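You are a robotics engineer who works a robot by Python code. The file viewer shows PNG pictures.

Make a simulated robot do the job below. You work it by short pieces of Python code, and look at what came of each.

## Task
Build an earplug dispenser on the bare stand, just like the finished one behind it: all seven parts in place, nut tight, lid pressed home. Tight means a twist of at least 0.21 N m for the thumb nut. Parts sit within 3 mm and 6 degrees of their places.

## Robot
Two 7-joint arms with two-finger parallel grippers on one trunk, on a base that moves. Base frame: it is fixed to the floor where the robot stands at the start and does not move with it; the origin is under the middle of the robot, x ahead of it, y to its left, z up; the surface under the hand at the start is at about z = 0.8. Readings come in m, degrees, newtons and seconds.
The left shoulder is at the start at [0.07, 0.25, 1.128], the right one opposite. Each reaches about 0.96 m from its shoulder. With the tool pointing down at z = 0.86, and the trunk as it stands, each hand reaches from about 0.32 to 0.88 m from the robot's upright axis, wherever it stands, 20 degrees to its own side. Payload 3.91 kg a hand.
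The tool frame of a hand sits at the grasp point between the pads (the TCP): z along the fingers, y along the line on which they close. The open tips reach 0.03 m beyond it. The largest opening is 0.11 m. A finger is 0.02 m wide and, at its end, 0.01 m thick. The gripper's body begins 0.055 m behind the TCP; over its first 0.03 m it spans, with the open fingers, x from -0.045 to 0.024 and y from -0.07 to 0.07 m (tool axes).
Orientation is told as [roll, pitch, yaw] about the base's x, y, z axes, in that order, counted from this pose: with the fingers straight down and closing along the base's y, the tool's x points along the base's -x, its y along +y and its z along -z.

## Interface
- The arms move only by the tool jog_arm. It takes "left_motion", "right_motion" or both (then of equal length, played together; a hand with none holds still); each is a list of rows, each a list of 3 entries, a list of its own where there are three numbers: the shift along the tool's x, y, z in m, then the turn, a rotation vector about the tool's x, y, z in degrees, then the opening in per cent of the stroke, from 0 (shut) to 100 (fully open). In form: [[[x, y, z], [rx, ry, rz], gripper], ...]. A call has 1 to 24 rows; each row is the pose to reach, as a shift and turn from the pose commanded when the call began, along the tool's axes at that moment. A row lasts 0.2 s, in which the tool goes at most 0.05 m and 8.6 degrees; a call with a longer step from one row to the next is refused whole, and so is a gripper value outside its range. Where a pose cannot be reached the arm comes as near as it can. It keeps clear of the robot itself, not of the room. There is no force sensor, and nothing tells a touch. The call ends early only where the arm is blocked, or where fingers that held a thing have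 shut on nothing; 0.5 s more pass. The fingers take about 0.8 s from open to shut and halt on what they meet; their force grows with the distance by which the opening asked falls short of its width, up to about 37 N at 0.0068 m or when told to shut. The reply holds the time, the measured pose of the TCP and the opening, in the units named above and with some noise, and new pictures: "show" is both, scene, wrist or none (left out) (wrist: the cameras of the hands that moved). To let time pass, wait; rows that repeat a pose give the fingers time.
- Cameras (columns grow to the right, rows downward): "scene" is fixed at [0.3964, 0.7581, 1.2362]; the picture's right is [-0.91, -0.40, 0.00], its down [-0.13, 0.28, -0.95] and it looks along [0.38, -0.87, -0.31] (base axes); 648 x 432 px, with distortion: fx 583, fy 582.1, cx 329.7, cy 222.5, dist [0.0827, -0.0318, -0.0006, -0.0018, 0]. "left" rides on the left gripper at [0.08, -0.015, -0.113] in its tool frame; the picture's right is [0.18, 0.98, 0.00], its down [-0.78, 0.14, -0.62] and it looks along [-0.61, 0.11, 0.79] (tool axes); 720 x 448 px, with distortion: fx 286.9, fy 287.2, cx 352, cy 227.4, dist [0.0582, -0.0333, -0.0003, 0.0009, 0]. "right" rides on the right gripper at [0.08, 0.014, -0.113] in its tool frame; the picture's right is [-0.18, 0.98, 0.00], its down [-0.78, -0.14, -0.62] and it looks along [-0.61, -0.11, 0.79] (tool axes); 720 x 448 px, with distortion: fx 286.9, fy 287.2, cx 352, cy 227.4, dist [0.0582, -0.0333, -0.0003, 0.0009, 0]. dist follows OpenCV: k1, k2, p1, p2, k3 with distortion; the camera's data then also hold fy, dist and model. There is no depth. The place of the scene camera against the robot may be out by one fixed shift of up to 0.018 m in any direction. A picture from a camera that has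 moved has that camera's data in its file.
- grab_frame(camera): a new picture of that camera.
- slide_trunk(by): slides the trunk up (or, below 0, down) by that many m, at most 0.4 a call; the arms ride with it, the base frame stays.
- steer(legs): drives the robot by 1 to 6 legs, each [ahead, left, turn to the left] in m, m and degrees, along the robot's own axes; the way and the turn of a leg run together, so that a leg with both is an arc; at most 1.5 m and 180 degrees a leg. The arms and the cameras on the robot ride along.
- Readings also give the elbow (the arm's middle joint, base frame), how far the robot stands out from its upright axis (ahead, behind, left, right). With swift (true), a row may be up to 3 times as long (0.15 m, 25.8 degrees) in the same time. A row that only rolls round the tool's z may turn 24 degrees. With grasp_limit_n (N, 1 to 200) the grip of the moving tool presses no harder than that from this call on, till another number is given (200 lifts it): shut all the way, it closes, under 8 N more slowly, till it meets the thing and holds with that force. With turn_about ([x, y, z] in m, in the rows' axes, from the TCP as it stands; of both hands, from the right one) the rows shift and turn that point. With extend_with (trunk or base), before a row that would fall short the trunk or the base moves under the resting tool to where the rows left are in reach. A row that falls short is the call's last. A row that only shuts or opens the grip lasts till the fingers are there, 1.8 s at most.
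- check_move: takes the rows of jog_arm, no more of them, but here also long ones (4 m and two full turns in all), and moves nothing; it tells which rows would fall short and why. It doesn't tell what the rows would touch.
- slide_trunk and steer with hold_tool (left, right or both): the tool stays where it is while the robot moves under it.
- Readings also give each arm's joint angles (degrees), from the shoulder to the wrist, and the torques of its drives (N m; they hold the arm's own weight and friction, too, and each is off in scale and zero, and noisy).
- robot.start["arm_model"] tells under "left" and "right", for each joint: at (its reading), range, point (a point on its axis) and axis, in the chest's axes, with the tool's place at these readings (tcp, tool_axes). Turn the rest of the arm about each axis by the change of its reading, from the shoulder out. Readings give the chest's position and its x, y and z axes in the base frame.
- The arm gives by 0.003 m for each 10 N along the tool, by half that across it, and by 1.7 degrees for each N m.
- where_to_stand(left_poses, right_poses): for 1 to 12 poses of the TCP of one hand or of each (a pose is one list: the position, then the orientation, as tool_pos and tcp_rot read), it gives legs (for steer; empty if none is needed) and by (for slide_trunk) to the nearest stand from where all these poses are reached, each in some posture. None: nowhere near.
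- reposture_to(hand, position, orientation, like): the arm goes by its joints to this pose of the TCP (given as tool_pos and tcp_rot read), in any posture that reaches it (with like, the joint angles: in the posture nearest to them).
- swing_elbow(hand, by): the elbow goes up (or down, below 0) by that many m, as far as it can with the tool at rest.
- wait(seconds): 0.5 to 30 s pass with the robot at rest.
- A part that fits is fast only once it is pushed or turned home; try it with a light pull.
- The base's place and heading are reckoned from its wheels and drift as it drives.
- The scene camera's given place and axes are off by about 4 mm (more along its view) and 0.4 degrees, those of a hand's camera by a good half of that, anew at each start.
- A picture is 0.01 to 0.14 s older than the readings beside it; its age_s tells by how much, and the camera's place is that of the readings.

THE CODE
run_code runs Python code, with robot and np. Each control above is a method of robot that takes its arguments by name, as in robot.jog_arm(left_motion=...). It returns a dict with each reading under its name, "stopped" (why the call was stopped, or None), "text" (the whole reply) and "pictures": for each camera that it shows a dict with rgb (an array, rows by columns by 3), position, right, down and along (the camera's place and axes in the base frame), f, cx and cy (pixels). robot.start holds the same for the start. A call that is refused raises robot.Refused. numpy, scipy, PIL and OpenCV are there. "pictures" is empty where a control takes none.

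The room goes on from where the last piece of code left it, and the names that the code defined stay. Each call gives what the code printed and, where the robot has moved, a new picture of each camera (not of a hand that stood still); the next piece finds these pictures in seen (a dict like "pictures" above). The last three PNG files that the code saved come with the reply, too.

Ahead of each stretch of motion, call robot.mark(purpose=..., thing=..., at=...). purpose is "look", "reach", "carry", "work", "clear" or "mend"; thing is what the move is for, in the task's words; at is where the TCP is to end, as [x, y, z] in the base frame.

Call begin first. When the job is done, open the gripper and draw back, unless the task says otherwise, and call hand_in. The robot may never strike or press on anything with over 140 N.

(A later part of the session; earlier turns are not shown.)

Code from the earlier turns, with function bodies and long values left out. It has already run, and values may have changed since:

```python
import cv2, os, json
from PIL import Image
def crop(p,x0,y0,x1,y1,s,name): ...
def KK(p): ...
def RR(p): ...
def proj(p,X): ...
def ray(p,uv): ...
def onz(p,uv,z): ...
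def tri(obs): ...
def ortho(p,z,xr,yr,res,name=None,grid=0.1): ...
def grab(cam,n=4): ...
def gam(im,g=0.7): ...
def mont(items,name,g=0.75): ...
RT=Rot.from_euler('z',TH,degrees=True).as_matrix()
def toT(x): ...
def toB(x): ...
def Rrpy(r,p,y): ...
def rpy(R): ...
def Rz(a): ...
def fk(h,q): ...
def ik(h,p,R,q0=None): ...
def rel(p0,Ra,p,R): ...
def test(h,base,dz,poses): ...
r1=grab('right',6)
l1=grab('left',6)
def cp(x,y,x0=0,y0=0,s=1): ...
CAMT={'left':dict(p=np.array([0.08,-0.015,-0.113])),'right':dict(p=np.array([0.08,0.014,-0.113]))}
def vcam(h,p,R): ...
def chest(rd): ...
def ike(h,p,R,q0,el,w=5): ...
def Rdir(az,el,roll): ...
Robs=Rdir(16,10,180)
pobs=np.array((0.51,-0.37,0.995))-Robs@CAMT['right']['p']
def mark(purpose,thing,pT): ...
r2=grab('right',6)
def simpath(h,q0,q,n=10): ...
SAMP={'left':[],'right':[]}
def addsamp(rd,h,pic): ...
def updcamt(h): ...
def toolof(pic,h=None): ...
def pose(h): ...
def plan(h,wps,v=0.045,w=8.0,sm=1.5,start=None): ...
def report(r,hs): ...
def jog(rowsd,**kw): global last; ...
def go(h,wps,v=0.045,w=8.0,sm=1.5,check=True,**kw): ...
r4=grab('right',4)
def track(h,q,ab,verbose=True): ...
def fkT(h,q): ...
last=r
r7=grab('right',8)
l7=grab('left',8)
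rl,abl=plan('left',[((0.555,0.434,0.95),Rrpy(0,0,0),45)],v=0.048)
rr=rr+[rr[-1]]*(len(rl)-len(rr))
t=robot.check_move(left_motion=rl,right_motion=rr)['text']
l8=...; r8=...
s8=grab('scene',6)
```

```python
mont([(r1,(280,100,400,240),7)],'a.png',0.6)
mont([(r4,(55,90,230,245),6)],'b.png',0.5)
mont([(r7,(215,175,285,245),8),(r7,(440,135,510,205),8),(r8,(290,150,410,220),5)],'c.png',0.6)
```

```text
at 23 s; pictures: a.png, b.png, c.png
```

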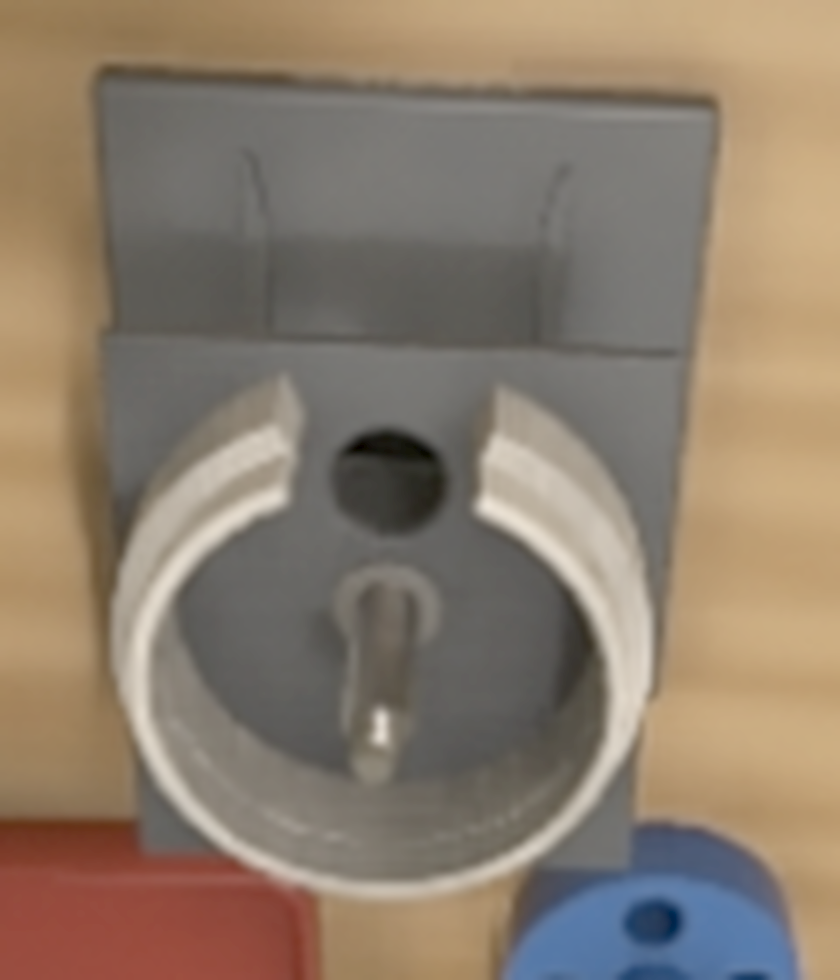

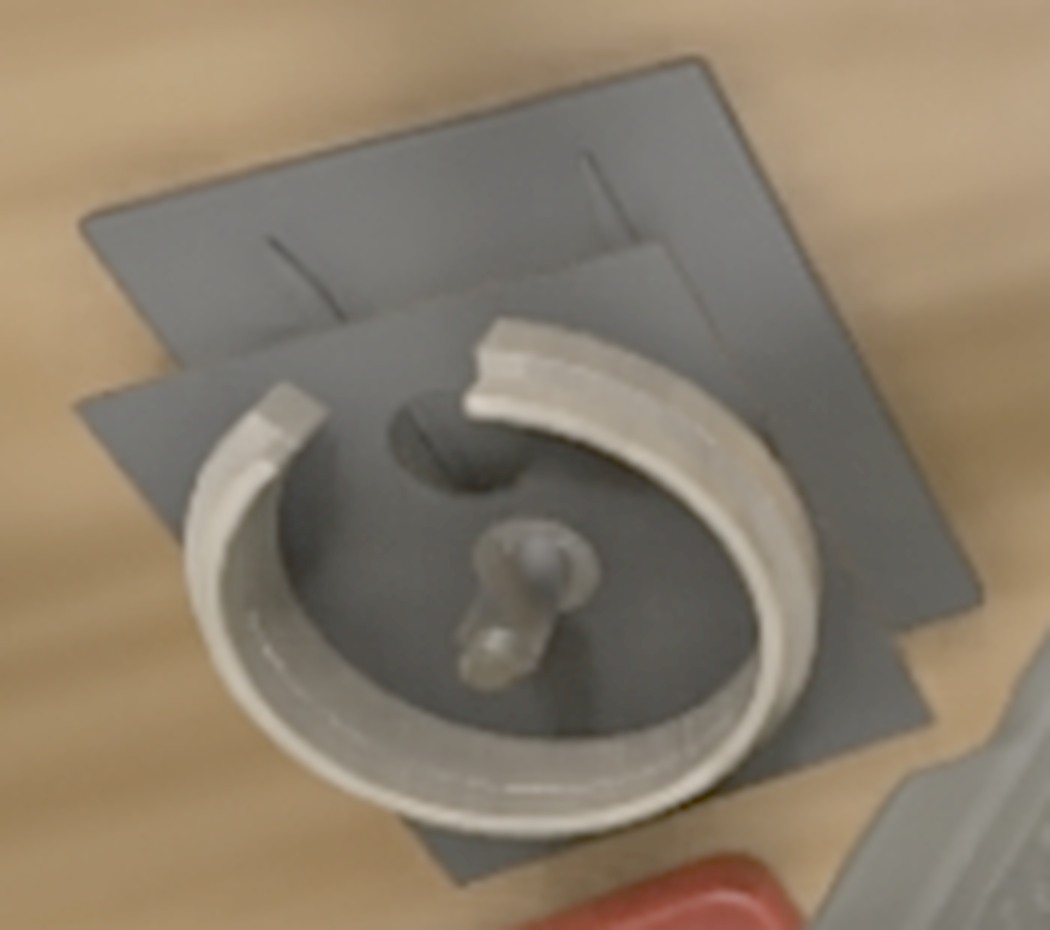

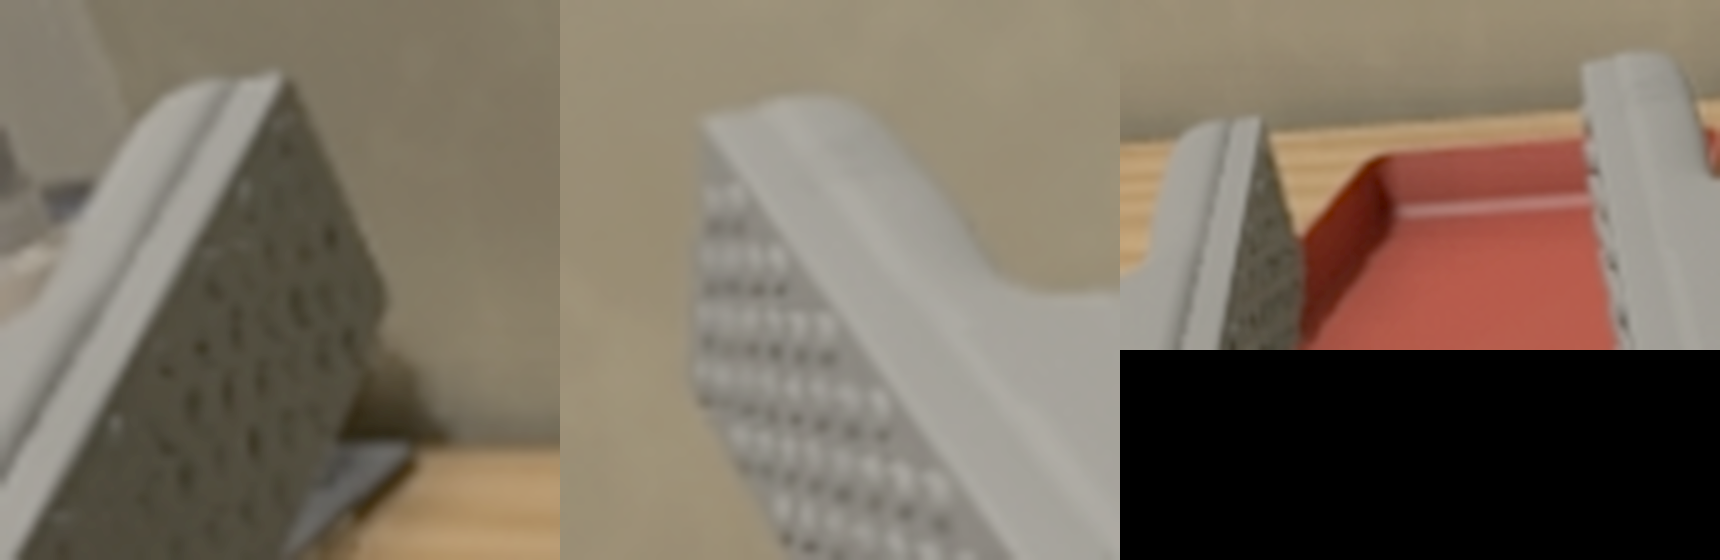

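```python
_RR=RR
def RR(p): return p['R'] if 'R' in p else _RR(p)
for h in CAMT: CAMT[h]['R']=updcamt(h)[1]
CAMT['left']['p']=np.array([0.0804,-0.0146,-0.1133]); CAMT['right']['p']=np.array([0.0804,0.0143,-0.1133])
PV={};PR={}
def par(n,v,s=None):
    PV[n]=float(v); PR[n]=(float(v),s if s else (1.0 if abs(v)<2 else 100.))
for h,sp,sr in (('left',.0022,.22),('right',.0022,.22),('scene',.012,.4)):
    for i in range(3): par(f'{h}p{i}',0,sp); par(f'{h}r{i}',0,np.radians(sr))
for st in (0,1,2):
    par(f'o{st}x',0,.008);par(f'o{st}y',0,.008);par(f'o{st}a',0,.015)
PICS={}
def reg(n,p,st=None,sp=0.0003):
    q=dict(p); q['position']=toT(p['position']); q['R']=_RR(p)@RT; q['st']=st; q['name']=n; q['raw']=p
    if p['cam']!='scene':
        q['tool']=toolof(p)
        for i in range(3): par(f'{n}_{i}',0,sp)
    PICS[n]=q; return q
def cam(n,V=None):
    V=V or PV; q=dict(PICS[n]); h=q['cam']
    pos=q['position']+q['R'].T@np.array([V[f'{h}p{i}'] for i in range(3)])
    R=cv2.Rodrigues(np.array([V[f'{h}r{i}'] for i in range(3)]))[0]@q['R']
    if h!='scene': pos=pos+[V[f'{n}_{i}'] for i in range(3)]
    if q['st'] is not None:
        s=q['st']; a=V[f'o{s}a']; Q=np.array([[np.cos(a),-np.sin(a),0],[np.sin(a),np.cos(a),0],[0,0,1]]); pos=Q@pos+[V[f'o{s}x'],V[f'o{s}y'],0]; R=R@Q.T
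    q['position']=pos;q['R']=R; return q
for n,st in dict(r0=0,l0=0,r1=1,l1=1,r2=2,l2=2,r3=2,l3=2,r4=2,r5=2,r6=2,r7=None,l7=None,r8=None,l8=None,s3=None).items(): reg(n,globals()[n],st)
for h,pp in (('left',l8),('right',r8)):
    q=dict(pp); q['position']=CAMT[h]['p']; q['R']=CAMT[h]['R']; q['st']=None; PICS['T'+h]=q
    for i in range(3): par(f'T{h}_{i}',0,1e-6)
for n,v in dict(su=.678,sv=-.148,sa=0,zd=.88,dxf=-.058,dxb=.065,dw=.054,zb=.812,bxf=-.085,bxb=.06,bw=.064,ri=.04,rm=.043,ro=.047,zs=.9,zr=.915,ga=.4,hx=-.025,hr=.01,zt=.935,ztab=.8).items(): par(n,v)
par('fw',0.0095,0.0005); par('fz',0.0297,0.0004); par('fg',0.0002,0.0003)
def SL(V,x,y,z):
    c,s=np.cos(V['sa']),np.sin(V['sa']); x,y,z=np.broadcast_arrays(x,y,z)
    return np.stack([V['su']+c*x-s*y,V['sv']+s*x+c*y,z],-1)
def gp(r,z,sg): return lambda V:SL(V,-V[r]*np.cos(V['ga']),sg*V[r]*np.sin(V['ga']),V[z])
F={'dFR':lambda V:SL(V,V['dxf'],-V['dw'],V['zd']),'dFL':lambda V:SL(V,V['dxf'],V['dw'],V['zd']),'dBR':lambda V:SL(V,V['dxb'],-V['dw'],V['zd']),'dBL':lambda V:SL(V,V['dxb'],V['dw'],V['zd']),
'bFR':lambda V:SL(V,V['bxf'],-V['bw'],V['zb']),'bFL':lambda V:SL(V,V['bxf'],V['bw'],V['zb']),'bBL':lambda V:SL(V,V['bxb'],V['bw'],V['zb']),
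'tip':lambda V:SL(V,0,0,V['zt']),'wash':lambda V:SL(V,0,0,V['zd']+.0015),'hole':lambda V:SL(V,V['hx'],0,V['zd']),
'oLd':gp('ro','zd',1),'oRd':gp('ro','zd',-1),'iLd':gp('ri','zd',1),'iRd':gp('ri','zd',-1),'oLs':gp('ro','zs',1),'oRs':gp('ro','zs',-1),'iLr':gp('ri','zr',1),'iRr':gp('ri','zr',-1),'mLr':gp('rm','zr',1),'mRr':gp('rm','zr',-1)}
OBS={}
def clicks(n,x0,y0,s,d,sig=0.6):
    for k,(x,y) in d.items(): OBS[(n,k)]=(n,F[k],np.array([cp(x,y,x0,y0,s)]),None,sig)
clicks('r0',95,80,7,dict(dFR=(160,55),dFL=(850,370),dBL=(738,870),tip=(295,625),iRr=(272,315),iLr=(500,412),oLd=(634,303),oRd=(385,190),iRd=(400,243),wash=(475,492)))
clicks('r0',40,30,3,dict(bFR=(321,69),bFL=(625,217),bBL=(555,457)))
clicks('r1',280,100,7,dict(bFR=(100,78),bFL=(716,110),dFR=(104,333),dFL=(692,358),dBR=(141,855),dBL=(630,870),tip=(374,765),hole=(389,481),iRr=(288,505),iLr=(477,513),oLd=(500,382),oRd=(287,373)))
clicks('r2',222,45,7,dict(bFR=(116,75),bFL=(822,112),bBL=(812,837),dFR=(68,308),dFL=(738,343),dBL=(738,981),dBR=(200,960),tip=(370,786),hole=(428,496),wash=(436,660),iRr=(255,480),iLr=(471,490),oLd=(528,372),iRd=(314,405)))
clicks('r4',55,90,6,dict(bFR=(80,225),bFL=(703,61),bBL=(982,602),dFR=(74,407),dFL=(655,241),dBL=(935,718),dBR=(460,887),tip=(488,667),wash=(537,568),iLr=(466,415),iRd=(330,411),oRd=(285,380),oLd=(497,318)))
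clicks('l7',95,0,9,dict(dBR=(413,743),dBL=(1032,738),bBL=(1255,680),tip=(350,322),wash=(553,292),hole=(489,76)))
clicks('r8',85,170,7,dict(dFL=(25,770),dBR=(1342,300),tip=(518,100),oLd=(272,748),iLd=(348,700),oRd=(526,768),oRs=(418,598),oLs=(163,587),mRr=(380,456),iLr=(178,440)))
clicks('s3',440,165,7,dict(dBL=(480,230),dFL=(782,322),dFR=(1033,270),tip=(786,68),bFL=(775,603),bFR=(1085,532),bBL=(415,465),oLd=(853,297),mLr=(853,177)))
def fing(h,key,gap,x0,y0,s,d):
    for (sx,sy),(x,y) in d.items():
        OBS[('T'+h,key,sx,sy)]=('T'+h,(lambda V,sx=sx,sy=sy:np.array([sx*V['fw'],sy*(gap/2+V['fg']),V['fz']])),np.array([cp(x,y,x0,y0,s)]),None,0.5)
fing('left','a',.1101,195,145,8,{(1,-1):(452,95),(-1,-1):(465,343)}); fing('left','b',.1101,425,180,8,{(1,1):(853-640,77),(-1,1):(754-640,293)})
fing('left','c',.0511,235,95,5,{(1,-1):(361,358),(1,1):(832,436),(-1,1):(787,575)})
fing('right','a',.1102,215,175,8,{(1,-1):(283,70),(-1,-1):(390,298)}); fing('right','b',.1102,440,135,8,{(1,1):(699-560,118),(-1,1):(690-560,390)})
fing('right','c',.0328,290,150,5,{(1,-1):(1262-1120,116),(1,1):(1583-1120,63)})
def resid(V,keys):
    C={};out=[]
    for k in keys:
        n,fn,uv,nr,sig=OBS[k]
        if n not in C: C[n]=cam(n,V)
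        d=proj(C[n],np.reshape(fn(V),(-1,3)))-uv
        out.append((d.ravel() if nr is None else (d*nr).sum(1))/sig)
    return out
class Rec(dict):
    def __getitem__(s,k): s.used.add(k); return dict.__getitem__(s,k)
SD={}
def solve(free=None,keys=None,it=8,show=3):
    keys=list(keys or OBS); dep={}
    for k in keys:
        V=Rec(PV); V.used=set(); resid(V,[k]); dep[k]=V.used
    names=[n for n in (free or PV) if any(n in d for d in dep.values())]
    keys=[k for k in keys if dep[k]&set(names)]
    for _ in range(it):
        r_=resid(PV,keys); off=np.cumsum([0]+[len(a) for a in r_]); r0_=np.concatenate(r_); J=np.zeros((len(r0_),len(names)))
        for j,n in enumerate(names):
            V=dict(PV); V[n]+=1e-6; ii=[i for i,k in enumerate(keys) if n in dep[k]]
            for i,a in zip(ii,resid(V,[keys[i] for i in ii])): J[off[i]:off[i+1],j]=(a-r_[i])/1e-6
        sg=np.concatenate([np.full(len(a),OBS[k][4]) for a,k in zip(r_,keys)])
        w=np.minimum(1,0.7/np.maximum(abs(r0_*sg),1e-9))
        s=np.array([PR[n][1] for n in names]); e=np.array([PV[n]-PR[n][0] for n in names])
        H=J.T@(J*w[:,None])+np.diag(1/s**2); dx=-np.linalg.solve(H,J.T@(w*r0_)+e/s**2)
        for n,d in zip(names,dx): PV[n]+=d
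    for n,s in zip(names,np.sqrt(np.diag(np.linalg.inv(H)))): SD[n]=s
    r_=[a*OBS[k][4] for a,k in zip(resid(PV,keys),keys)]
    print('rms px %.2f'%np.sqrt(np.mean(np.concatenate(r_)**2)),sorted([(round(float(np.sqrt(np.mean(a**2))),2),k) for a,k in zip(r_,keys)],key=lambda x:-x[0])[:show])
def pv(*pre): print('  '.join('%s=%.1f(%.1f)'%(n,PV[n]*1e3,SD.get(n,0)*1e3) for n in PV if any(n==p or (p.endswith('*') and n.startswith(p[:-1])) for p in pre)))
solve(show=8,it=12)
STN='su sv sa zd dxf dxb dw zb bxf bxb bw ri rm ro zs zr ga hx hr zt ztab fw fz fg'.split()
pv(*STN); pv('left*');pv('right*');pv('scene*');pv('o0*','o1*','o2*')
```

```text
rms px 0.40 [(1.17, ('r8', 'iLd')), (0.94, ('r1', 'dFL')), (0.78, ('r8', 'tip')), (0.75, ('r2', 'hole')), (0.72, ('r0', 'dBL')), (0.72, ('r0', 'bBL')), (0.69, ('r0', 'tip')), (0.68, ('r2', 'iRd'))]
su=673.0(0.8)  sv=-142.7(0.9)  sa=6.1(3.6)  zd=890.4(0.6)  dxf=-52.7(0.3)  dxb=63.2(0.4)  dw=52.5(0.2)  zb=812.2(1.0)  bxf=-73.4(0.4)  bxb=68.6(0.7)  bw=63.6(0.3)  ri=42.5(0.3)  rm=45.6(0.7)  ro=50.7(0.3)  zs=912.0(0.6)  zr=925.9(0.6)  ga=389.1(3.6)  hx=-26.7(0.5)  hr=10.0(0.0)  zt=946.7(0.6)  ztab=800.0(0.0)  fw=9.6(0.1)  fz=29.8(0.4)  fg=0.8(0.2)
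leftp0=0.3(0.5)  leftr0=-5.3(2.2)  leftp1=-0.7(0.5)  leftr1=1.0(2.7)  leftp2=-1.6(0.7)  leftr2=-0.3(1.6)
rightp0=0.2(0.3)  rightr0=-0.5(2.2)  rightp1=0.6(0.5)  rightr1=1.4(1.9)  rightp2=3.4(0.6)  rightr2=1.1(1.5)
scenep0=6.1(6.6)  scener0=1.0(5.0)  scenep1=4.9(6.6)  scener1=-1.4(5.0)  scenep2=-4.8(6.9)  scener2=-0.6(4.5)
o0x=3.2(1.3)  o0y=3.1(3.2)  o0a=8.7(4.9)  o1x=2.1(1.2)  o1y=-0.1(3.2)  o1a=6.7(4.9)  o2x=2.0(1.0)  o2y=2.6(2.8)  o2a=2.7(4.1)
at 23 s; pictures: none, as the robot has not moved
```

```python
from scipy.ndimage import map_coordinates, gaussian_filter1d
for n,v in dict(pu=.553,pv=.433,pz=.84,pr=.0135,pri=.0075,prb=.0095,nu=.653,nv=.173,nz=.816,nr=.0135,hu=.617,hv=.61,hz=.82,hR=.015,wu=.82,wv=-.08,wz=.825,wr=.036,whz=.84,whr=.011,tu=.66,tv=.05,tz=.905,tr=.049,lu=.85,lv=.66,lz=.83,lkr=.012,lpz=.81,lr=.051).items(): par(n,v)
def P3(a,b,c): return lambda V:np.array([V[a],V[b],V[c]])
F.update(spout=P3('pu','pv','pz'),nut=P3('nu','nv','nz'),shield=P3('hu','hv','hz'),whub=P3('wu','wv','whz'),knob=P3('lu','lv','lz'))
clicks('l8',0,0,1,dict(spout=(349.3,130.2),nut=(64.5,177),shield=(512.5,209.5)),1.5)
clicks('l7',0,0,1,dict(nut=(380.5,8),whub=(245.5,130),knob=(634,122)),1.5)
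clicks('l0',0,0,1,dict(spout=(264.7,154.7),nut=(75,62.5),shield=(318.6,230.5)),1.5)
clicks('l1',0,0,1,dict(spout=(455,77),nut=(258,67.5),shield=(520,156),whub=(64,119)),1.5)
clicks('r2',0,0,1,dict(nut=(519,113),whub=(339.5,218)),1.5)
clicks('s3',0,0,1,dict(spout=(341.4,301.4),nut=(433,262),shield=(217.8,322.5),knob=(153,271.5)),1.5)
solve(it=5)
def val(V,a): return V[a] if isinstance(a,str) else (a(V) if callable(a) else a)
def circ(u,v,z,r): return lambda V,t:np.stack([val(V,u)+val(V,r)*np.cos(np.radians(t)),val(V,v)+val(V,r)*np.sin(np.radians(t)),val(V,z)+0*t],-1)
def edge(n,key,fn,ts,search=2.0,sig=1.0,vec=None,ming=3,ridge=False):
    c=cam(n); ts=np.asarray(ts,float); uv=proj(c,fn(PV,ts)); tg=proj(c,fn(PV,ts+1e-3))-uv
    ok=(uv[:,0]>4)&(uv[:,1]>4)&(uv[:,0]<c['rgb'].shape[1]-5)&(uv[:,1]<c['rgb'].shape[0]-5); ts,uv,tg=ts[ok],uv[ok],tg[ok]
    if not len(ts): return
    nr=np.stack([-tg[:,1],tg[:,0]],-1); nr/=np.linalg.norm(nr,axis=1)[:,None]
    s=np.arange(-search-1,search+1.01,0.1); X=uv[:,None]+nr[:,None]*s[None,:,None]
    if 'spl' not in PICS[n]:
        from scipy.ndimage import spline_filter; PICS[n]['spl']=[spline_filter(c['rgb'][...,k].astype(float)) for k in range(3)]
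    pr=np.stack([map_coordinates(a,[X[...,1],X[...,0]],prefilter=False) for a in PICS[n]['spl']],-1)
    g=gaussian_filter1d(pr,4,axis=1,order=1,mode='nearest')*10
    if ridge: g=-gaussian_filter1d(pr-pr.mean(1,keepdims=True),6,axis=1,order=2,mode='nearest')*100
    m=np.linalg.norm(g,axis=-1) if vec is None else g@np.array(vec,float)
    m=m[:,10:-10]; i=m.argmax(1); ok=(i>0)&(i<m.shape[1]-1)&(m.max(1)>ming); d=s[10:-10][i]
    tt=ts[ok]
    if ok.sum(): OBS[(n,key)]=(n,lambda V:fn(V,tt),(uv+nr*d[:,None])[ok],nr[ok],sig)
def az(n,u,v):
    d=cam(n)['position']; return np.degrees(np.arctan2(d[1]-val(PV,v),d[0]-val(PV,u)))
FULL=np.arange(0,360,15.)
def far(n,u,v,w=80,k=12): return az(n,u,v)+180+np.linspace(-w,w,k)
def near(n,u,v,w=60,k=10): return az(n,u,v)+np.linspace(-w,w,k)
def view(n,center,half,s,curves=(),g=0.65,pts=True):
    c=cam(n); uv=np.array(center,float) if len(center)==2 else proj(c,np.array([val(PV,a) for a in center]))
    hx,hy=(half,half) if np.isscalar(half) else half
    x0,y0=int(round(uv[0]))-hx,int(round(uv[1]))-hy
    M=np.array([[s,0,(0.5-x0)*s-0.5],[0,s,(0.5-y0)*s-0.5]]); im=gam(cv2.warpAffine(c['rgb'],M,(int(2*hx*s),int(2*hy*s)),flags=cv2.INTER_LANCZOS4),g).copy()
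    f=lambda a:(a@M[:,:2].T+M[:,2])
    for k,cu in enumerate(curves):
        X=cu(PV,np.arange(0,360,6.)) if callable(cu) else np.asarray(cu)
        for a in f(proj(c,X)): cv2.circle(im,(int(round(a[0])),int(round(a[1]))),1,[(0,255,0),(0,255,255),(255,255,0),(255,0,255)][k%4],-1)
    if pts:
        for k,o in OBS.items():
            if o[0]==n:
                for a in f(o[2]): cv2.circle(im,(int(round(a[0])),int(round(a[1]))),2,(255,0,0),-1)
    cv2.putText(im,f'{n} {x0},{y0},{s}',(3,14),0,0.5,(255,255,255),1)
    return im
def sheet(ims,name,cols=None):
    cols=cols or len(ims); H=max(i.shape[0] for i in ims); rows=[np.hstack([np.pad(i,((0,H-i.shape[0]),(0,0),(0,0))) for i in ims[k:k+cols]]) for k in range(0,len(ims),cols)]
    W=max(i.shape[1] for i in rows); Image.fromarray(np.vstack([np.pad(i,((0,0),(0,W-i.shape[1]),(0,0))) for i in rows])).save(name)
C=dict(ptop=circ('pu','pv','pz','pr'),pin=circ('pu','pv','pz','pri'),pbot=circ('pu','pv','ztab','prb'),ntop=circ('nu','nv','nz','nr'),nbot=circ('nu','nv','ztab','nr'),htop=circ('hu','hv','hz','hR'),wtop=circ('wu','wv','wz','wr'),wbot=circ('wu','wv','ztab','wr'),whub=circ('wu','wv','whz','whr'),
 rin=circ('su','sv','zr','ri'),rout=circ('su','sv','zr','rm'),rbin=circ('su','sv','zd','ri'),rbout=circ('su','sv','zd','ro'),rsh=circ('su','sv','zs','ro'),hole=circ(lambda V:V['su']+V['hx'],lambda V:V['sv']+V['hx']*V['sa'],'zd','hr'),
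 ttop=circ('tu','tv','tz','tr'),tbot=circ('tu','tv','ztab','tr'),lid=circ('lu','lv','lpz','lr'),knob=circ('lu','lv','lz','lkr'))
def nogap(t): t=np.asarray(t); return t[abs((t%360)-180)>26]
def ringedges(n,se=1.5):
    edge(n,'rout',C['rout'],nogap(far(n,'su','sv',50)),se,vec=(0,0,-1)); edge(n,'rin',C['rin'],nogap(FULL),se,vec=(1,1,1)); edge(n,'rbin',C['rbin'],nogap(far(n,'su','sv',55)),se,vec=(1,1,0)); edge(n,'rbout',C['rbout'],nogap(near(n,'su','sv',60,14)),se,vec=(-1,-1,-1))
for rep in range(3):
    se=[3,2,1.5][rep]
    for n in ('l8','l0','l1','r3','r5'):
        edge(n,'ptop',C['ptop'],far(n,'pu','pv',100),se); edge(n,'pin',C['pin'],FULL[::2],se,vec=(1,0,0)); edge(n,'pbot',C['pbot'],near(n,'pu','pv',50,5),se)
    for n in ('l8','l0','l1','r0','r1','r2','r3','r4'):
        edge(n,'ntop',C['ntop'],far(n,'nu','nv',80,8),se,vec=(1,0,0)); edge(n,'nbot',C['nbot'],near(n,'nu','nv',55,6),se,vec=(1,0,0))
    for n in ('l8','l0','l1','l2','l3'): edge(n,'htop',C['htop'],FULL[::2],se,vec=(0,0,-1))
    for n in ('l7','l1','l3','r2','r3'):
        edge(n,'wtop',C['wtop'],far(n,'wu','wv'),se,vec=(1,0,0)); edge(n,'wbot',C['wbot'],near(n,'wu','wv'),se,vec=(1,0,0))
    for n in ('r0','r1','r2','r3','r4','l7'): ringedges(n)
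    for n in ('r1','l7'): edge(n,'hole',C['hole'],FULL,1.5,vec=(1,1,1))
    edge('r8','rin',C['rin'],nogap(FULL),1.5); edge('r8','rbout',C['rbout'],nogap(near('r8','su','sv',70,14)),1.5)
    solve(it=3)
pv(*STN); pv('left*');pv('right*');pv('scene*'); pv('p*','n*','hu','hv','hz','hR','w*','lu','lv','lz')
RING=[C[k] for k in ('rin','rout','rbin','rbout','rsh','hole')]
sheet([view('l8',('pu','pv','pz'),32,8,[C['ptop'],C['pin'],C['pbot']]),view('s3',('pu','pv',.82),32,8,[C['ptop'],C['pin'],C['pbot']]),view('l7',('wu','wv','wz'),32,8,[C['wtop'],C['wbot'],C['whub']])],'a.png')
sheet([view('r8',('su','sv',.91),(90,60),5,RING),view('l7',('su','sv',.91),60,5,RING)],'b.png')
```

```text
rms px 0.41 [(1.18, ('r8', 'iLd')), (1.11, ('l8', 'nut')), (0.98, ('r1', 'dFL'))]
rms px 0.53 [(2.53, ('l0', 'ptop')), (2.38, ('r3', 'ptop')), (2.0, ('r5', 'ptop'))]
rms px 0.35 [(1.8, ('l8', 'nbot')), (1.46, ('l8', 'nut')), (1.2, ('r1', 'dFL'))]
rms px 0.32 [(1.44, ('l8', 'nut')), (1.21, ('r1', 'dFL')), (1.13, ('r0', 'dBL'))]
su=672.2(0.5)  sv=-143.6(0.3)  sa=8.0(1.8)  zd=890.8(0.4)  dxf=-52.7(0.2)  dxb=63.2(0.3)  dw=52.4(0.2)  zb=812.0(0.8)  bxf=-73.4(0.3)  bxb=68.7(0.6)  bw=63.7(0.2)  ri=42.4(0.1)  rm=45.9(0.2)  ro=50.7(0.1)  zs=912.2(0.5)  zr=926.3(0.4)  ga=387.9(2.9)  hx=-26.2(0.3)  hr=11.2(0.2)  zt=946.9(0.5)  ztab=802.9(0.9)  fw=9.6(0.1)  fz=29.5(0.3)  fg=0.9(0.2)
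leftp0=0.7(0.2)  leftr0=-6.0(1.3)  leftp1=-0.3(0.3)  leftr1=3.4(1.2)  leftp2=-1.8(0.6)  leftr2=-1.1(0.9)
rightp0=-0.3(0.2)  rightr0=-1.1(1.2)  rightp1=1.0(0.3)  rightr1=-1.3(0.8)  rightp2=2.5(0.5)  rightr2=0.8(0.9)
scenep0=8.8(4.7)  scener0=-0.7(4.3)  scenep1=8.0(4.7)  scener1=-0.2(4.2)  scenep2=-5.9(4.5)  scener2=1.9(2.8)
pu=549.4(0.5)  pv=431.6(0.4)  pz=836.6(0.9)  pr=14.0(0.2)  pri=8.0(0.2)  prb=11.8(0.4)  nu=649.8(0.5)  nv=174.6(0.4)  nz=817.9(0.8)  nr=14.1(0.3)  hu=606.4(0.9)  hv=608.9(1.0)  hz=820.1(1.4)  hR=17.1(0.2)  wu=825.6(0.8)  wv=-72.1(0.6)  wz=826.9(1.4)  wr=40.5(0.4)  whz=840.9(2.3)  whr=11.0(0.0)  lu=827.9(2.8)  lv=652.9(2.8)  lz=829.2(3.0)
at 23 s; pictures: a.png, b.png
```

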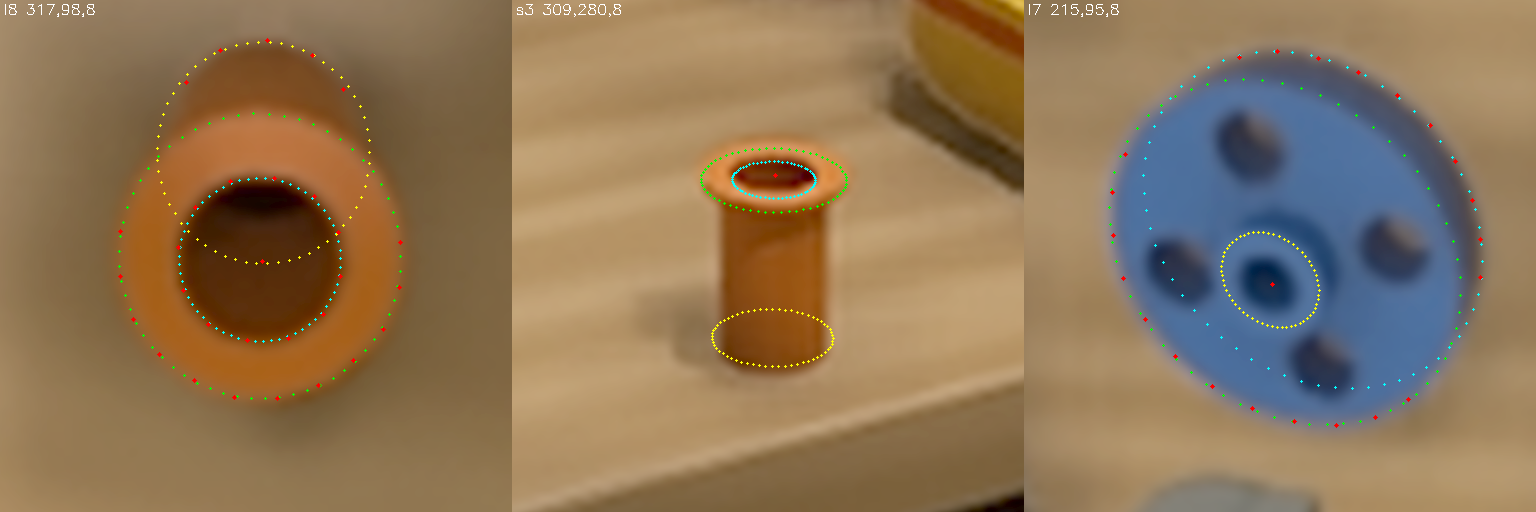

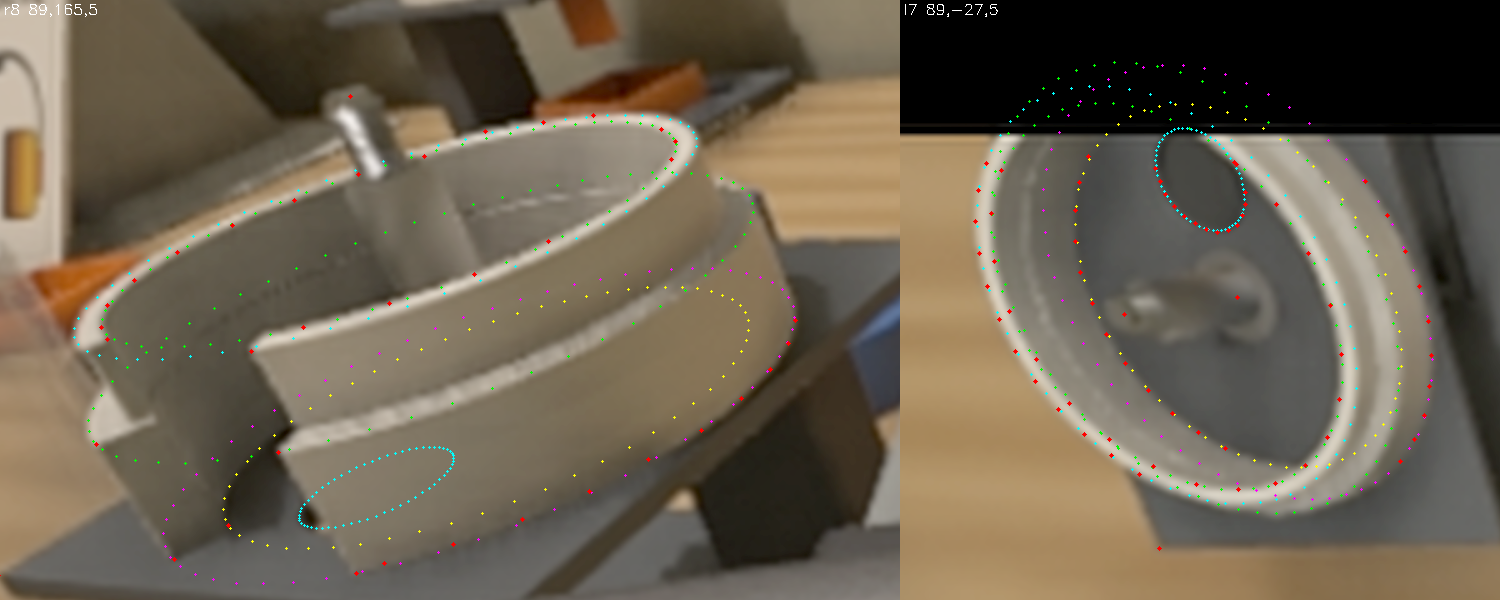

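```python
c=cam('Tleft')
for uv in [cp(1005,600,235,95,5),cp(950,578,235,95,5),cp(172,477,235,95,5),cp(227,470,235,95,5),cp(1140,925,235,95,5),cp(1050,720,235,95,5)]:
    d=ray(c,uv)[0]; X=c['position']+d*(0.009-c['position'][0])/d[0]; print(abs(X[1])-.0511/2,X[2])
for k in [k for k in OBS if k[1]=='pbot']: del OBS[k]
PV['prb']=.0103; PV['ztab']=.801
for rep in range(2):
    edge('s3','pin',C['pin'],FULL[::2],2,vec=(1,0,0)); edge('s3','pbot',C['pbot'],near('s3','pu','pv',80,10),2,vec=(-1,1,1)); edge('l8','pbot',C['pbot'],near('l8','pu','pv',55,8),2,vec=(-1,1,1)); solve(it=3)
pv('p*','ztab')
mark('reach','the spout',(PV['pu']+.005,PV['pv'],PV['pz']+.025))
r=go('left',[((PV['pu']+.005,PV['pv'],PV['pz']+.06),Rrpy(0,0,0),38),((PV['pu']+.005,PV['pv'],PV['pz']+.025),None,35,0.015)],v=0.03)
reg('l9',grab('left',8))
sheet([view('l9',('pu','pv','pz'),70,6,[C['ptop'],C['pin'],C['pbot']])],'a.png')
```

```text
0.014619809103333953 0.0012565861440181347
0.009560072630629825 0.0037877972786883873
0.014586571634573508 0.0007539773286957124
0.010143732903554085 0.003418052872547997
0.014968238297898815 -0.04078341534512776
0.014330777721967853 -0.017117811871720054
rms px 0.32 [(1.52, ('l8', 'nut')), (1.21, ('r1', 'dFL')), (1.12, ('r0', 'dBL'))]
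rms px 0.32 [(1.51, ('l8', 'nut')), (1.21, ('r1', 'dFL')), (1.12, ('r0', 'dBL'))]
ztab=802.3(0.9)  pu=549.2(0.5)  pv=431.6(0.4)  pz=837.2(0.9)  pr=13.9(0.2)  pri=8.0(0.2)  prb=11.3(0.4)
left t 24.9 p [0.5546 0.4323 0.8639] rpy [-0.03  0.22 -0.05] gap 0.04 q [69.5, 84.2, -103.4, 132.2, -115.4, 67.2, -115.7] tau [10.07, 7.92, 6.41, 2.91, 0.07, 0.21, -0.19] elbow [0.393 0.732 1.205] chest z 1.2299
at 25 s; pictures: scene, left, a.png
```

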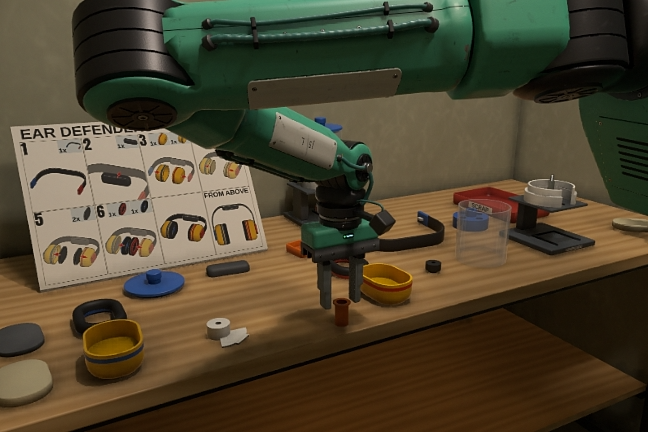

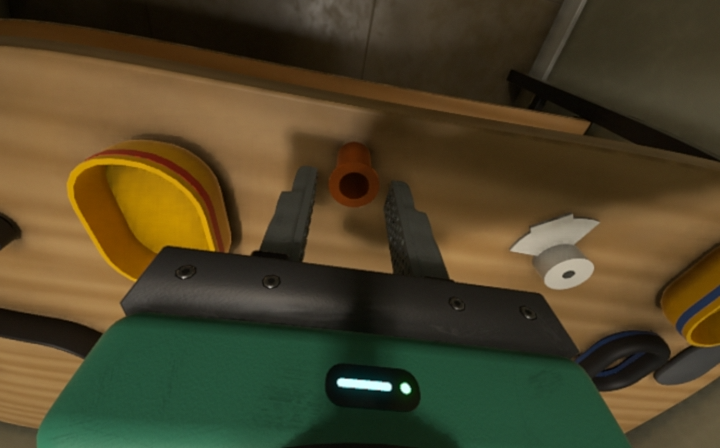

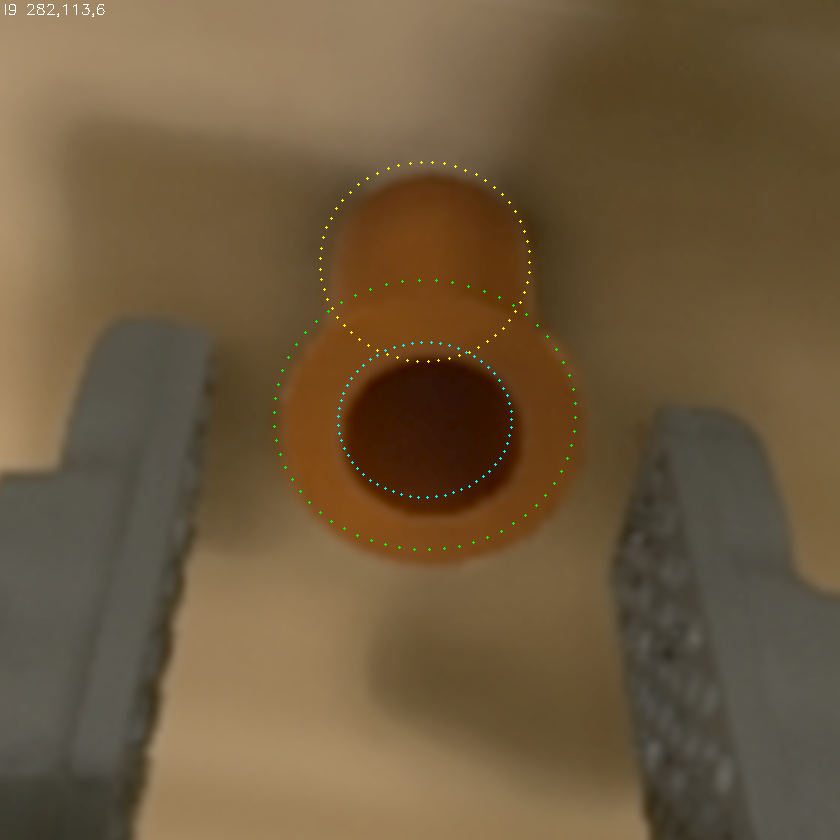

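```python
r9=grab('right',8); print(r9['position']-r8['position'],r9['along']-r8['along'], np.array(last['right_tool_pos']))
g=lambda p:cv2.cvtColor(p['rgb'][170:290,85:260],cv2.COLOR_RGB2GRAY).astype(np.float32)
print(cv2.findTransformECC(g(r8),g(r9),np.eye(2,3,dtype=np.float32),cv2.MOTION_TRANSLATION)[1][:,2])
for se in (4,2):
    n='l9'; edge(n,'ptop',C['ptop'],far(n,'pu','pv',100),se,vec=(-1,1,1),ming=1.5); edge(n,'pin',C['pin'],FULL[::2],se,vec=(1,0,0)); edge(n,'pbot',C['pbot'],near(n,'pu','pv',75,10),se,vec=(-1,1,1),ming=1.5)
    edge(n,'htop',C['htop'],FULL,se+1,vec=(0,0,-1)); solve(it=3)
pv('p*','ztab','hu','hv','hz','hR','left*','l7*','l8*','l9*','su','sv','zd','fz')
sheet([view(n,('pu','pv','pz'),45,6,[C['ptop'],C['pin'],C['pbot']]) for n in ('l9','l8','s3')],'a.png')
```

```text
[0.     0.0001 0.    ] [-0.0002 -0.0003 -0.0003] [ 0.3024 -0.6372  0.9384]
[-0.1945 -0.1251]
rms px 0.33 [(1.52, ('l8', 'nut')), (1.22, ('r1', 'dFL')), (1.14, ('r8', 'iLd'))]
rms px 0.33 [(1.53, ('l8', 'nut')), (1.22, ('r1', 'dFL')), (1.15, ('r8', 'iLd'))]
leftp0=0.5(0.2)  leftr0=-5.2(1.3)  leftp1=-0.5(0.3)  leftr1=2.5(1.1)  leftp2=-1.8(0.6)  leftr2=-1.7(0.9)  l7_0=-0.2(0.3)  l7_1=0.1(0.3)  l7_2=-0.1(0.3)  l8_0=0.5(0.2)  l8_1=0.3(0.2)  l8_2=0.3(0.3)  su=672.5(0.5)  sv=-143.1(0.3)  zd=890.6(0.4)  ztab=802.4(0.8)  fz=29.5(0.3)  pu=549.5(0.4)  pv=431.9(0.3)  pz=838.2(0.8)  pr=13.9(0.1)  pri=8.1(0.1)  prb=11.0(0.3)  hu=606.2(0.7)  hv=608.6(0.7)  hz=821.9(0.9)  hR=17.0(0.1)  l9_0=-0.4(0.2)  l9_1=-0.4(0.2)  l9_2=-0.4(0.3)
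at 25 s; pictures: a.png
```

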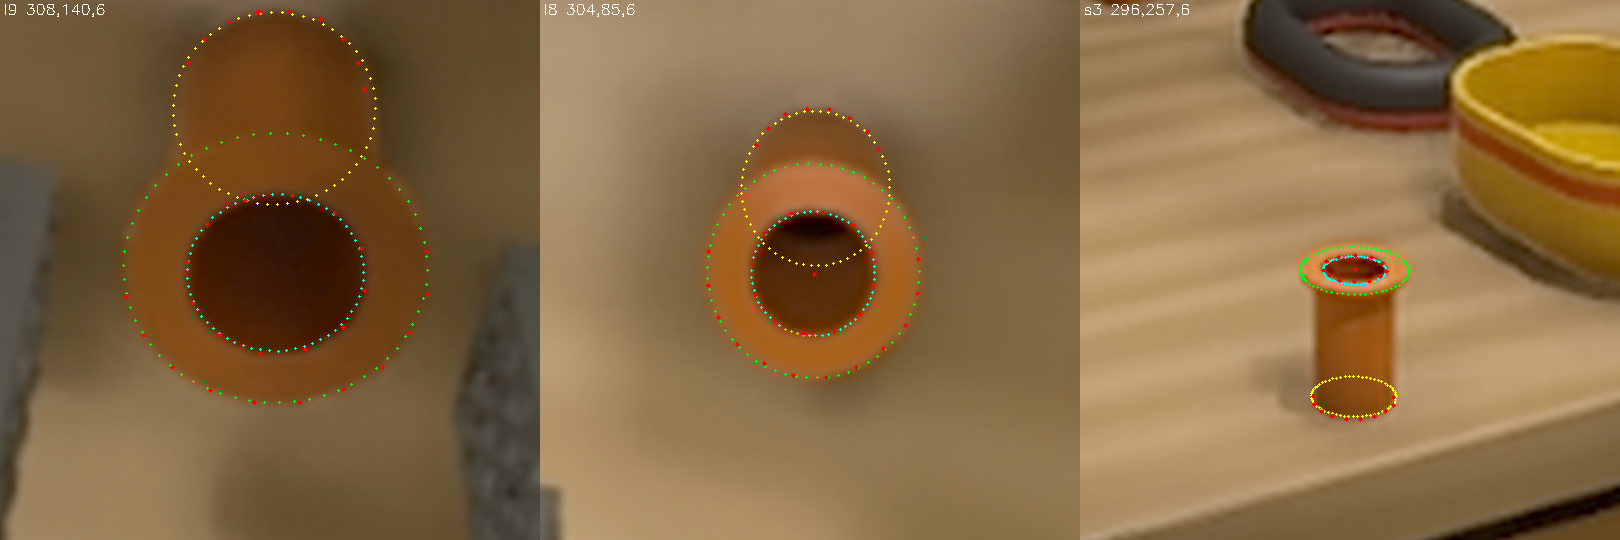

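```python
for n in PICS:
    if f'{n}_0' in PV and n[0]!='T':
        for i in range(3): PR[f'{n}_{i}']=(0,0.0006)
def snap(n,h=None,k=8):
    return reg(n,grab({'l':'left','r':'right','s':'scene'}[n[0]],k),None,0.0006)
def grip(h,g,**kw): return jog({h:[[[0,0,0],[0,0,0],g]]},**kw)
r=grip('left',0,grasp_limit_n=18)
snap('l10')
sheet([view('l10',('pu','pv','pz'),70,6,[C['ptop'],C['pin'],C['pbot']])],'a.png')
```

```text
left t 26.0 p [0.5544 0.4326 0.8632] rpy [ 0.01 -0.14 -0.04] gap 0.0264 q [69.4, 84.3, -103.3, 132.4, -116.0, 67.1, -115.5] tau [9.6, 6.72, 5.94, 3.19, -0.04, 0.26, -0.1] elbow [0.391 0.728 1.206] chest z 1.2299
at 26 s; pictures: scene, left, a.png
```

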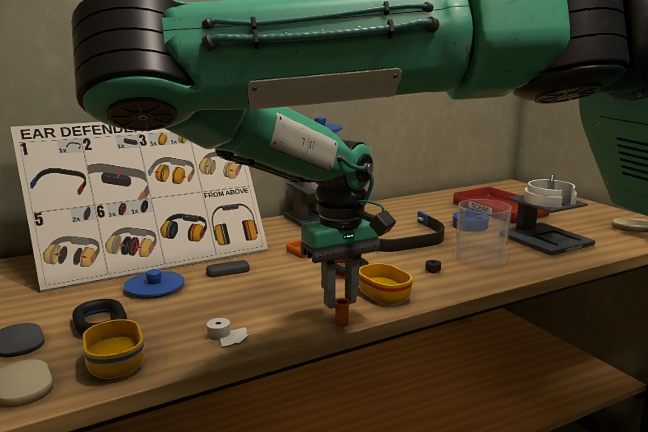

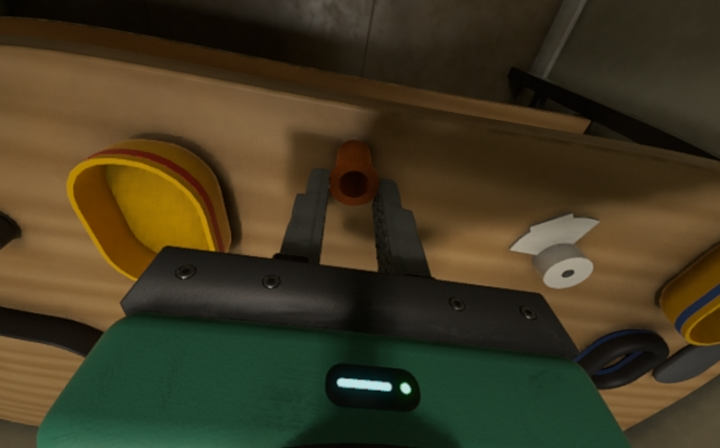

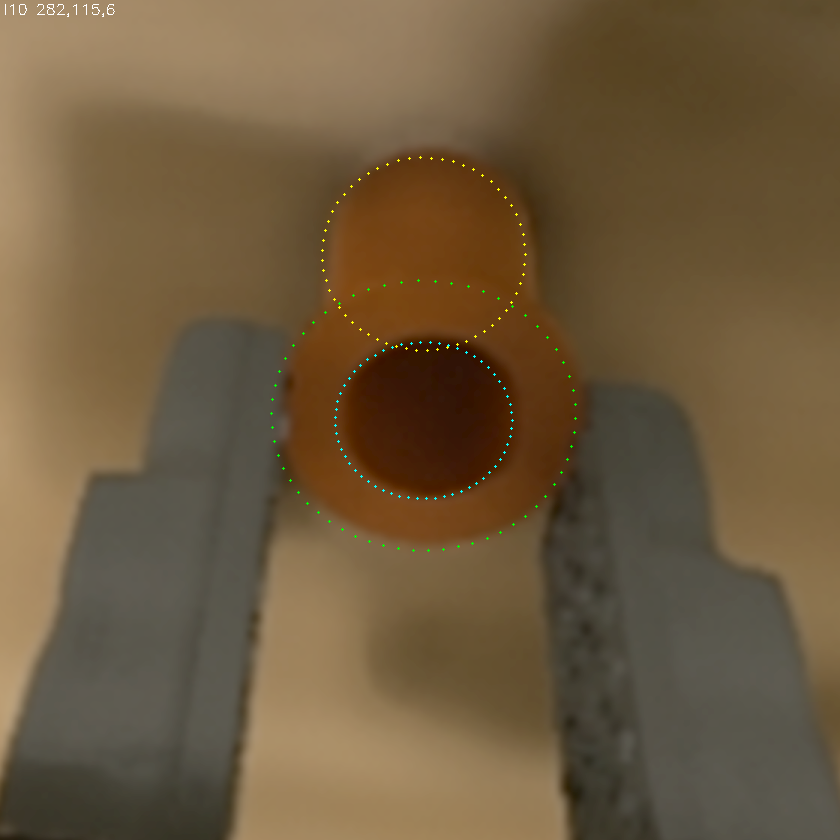

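```python
Rv=Rrpy(0,0,0)
hu_,hv_=PV['su']+PV['hx']+.005,PV['sv']
wps=[((0.56,0.43,0.96),Rv,None,0.035),((0.62,0.2,1.025),Rv,None),((hu_,-0.07,1.025),Rv,None),((hu_,hv_,1.012),Rv,None,0.03)]
rows,ab=plan('left',wps); cpos,cR=chest(last); o=track('left',last['left_joint angles'],ab,False); print(len(rows),o[-1])
mark('carry','the spout',(hu_,hv_,0.93))
r=go('left',wps)
snap('l11');snap('r11')
sheet([view('l11',('su','sv',.9),(80,100),5,RING),view('r11',('su','sv',.94),(90,100),5,RING)],'a.png')
```

```text
19 (array([ 86.2803,  -4.281 , -89.7758,  76.5451, -93.6406,  89.7192, -88.3108]), array([0.6423, 0.2273, 1.2051]), array([ 0.6513, -0.1431,  1.202 ]))
left t 31.0 p [ 0.6523 -0.1422  1.0111] rpy [-0.01 -0.09  0.03] gap 0.0264 q [89.1, -3.7, -92.8, 77.9, -90.6, 87.1, -87.5] tau [26.53, 0.44, 9.75, -0.41, 0.12, 0.15, -0.08] elbow [0.646 0.228 1.219] chest z 1.2286
at 31 s; pictures: scene, left, a.png
```

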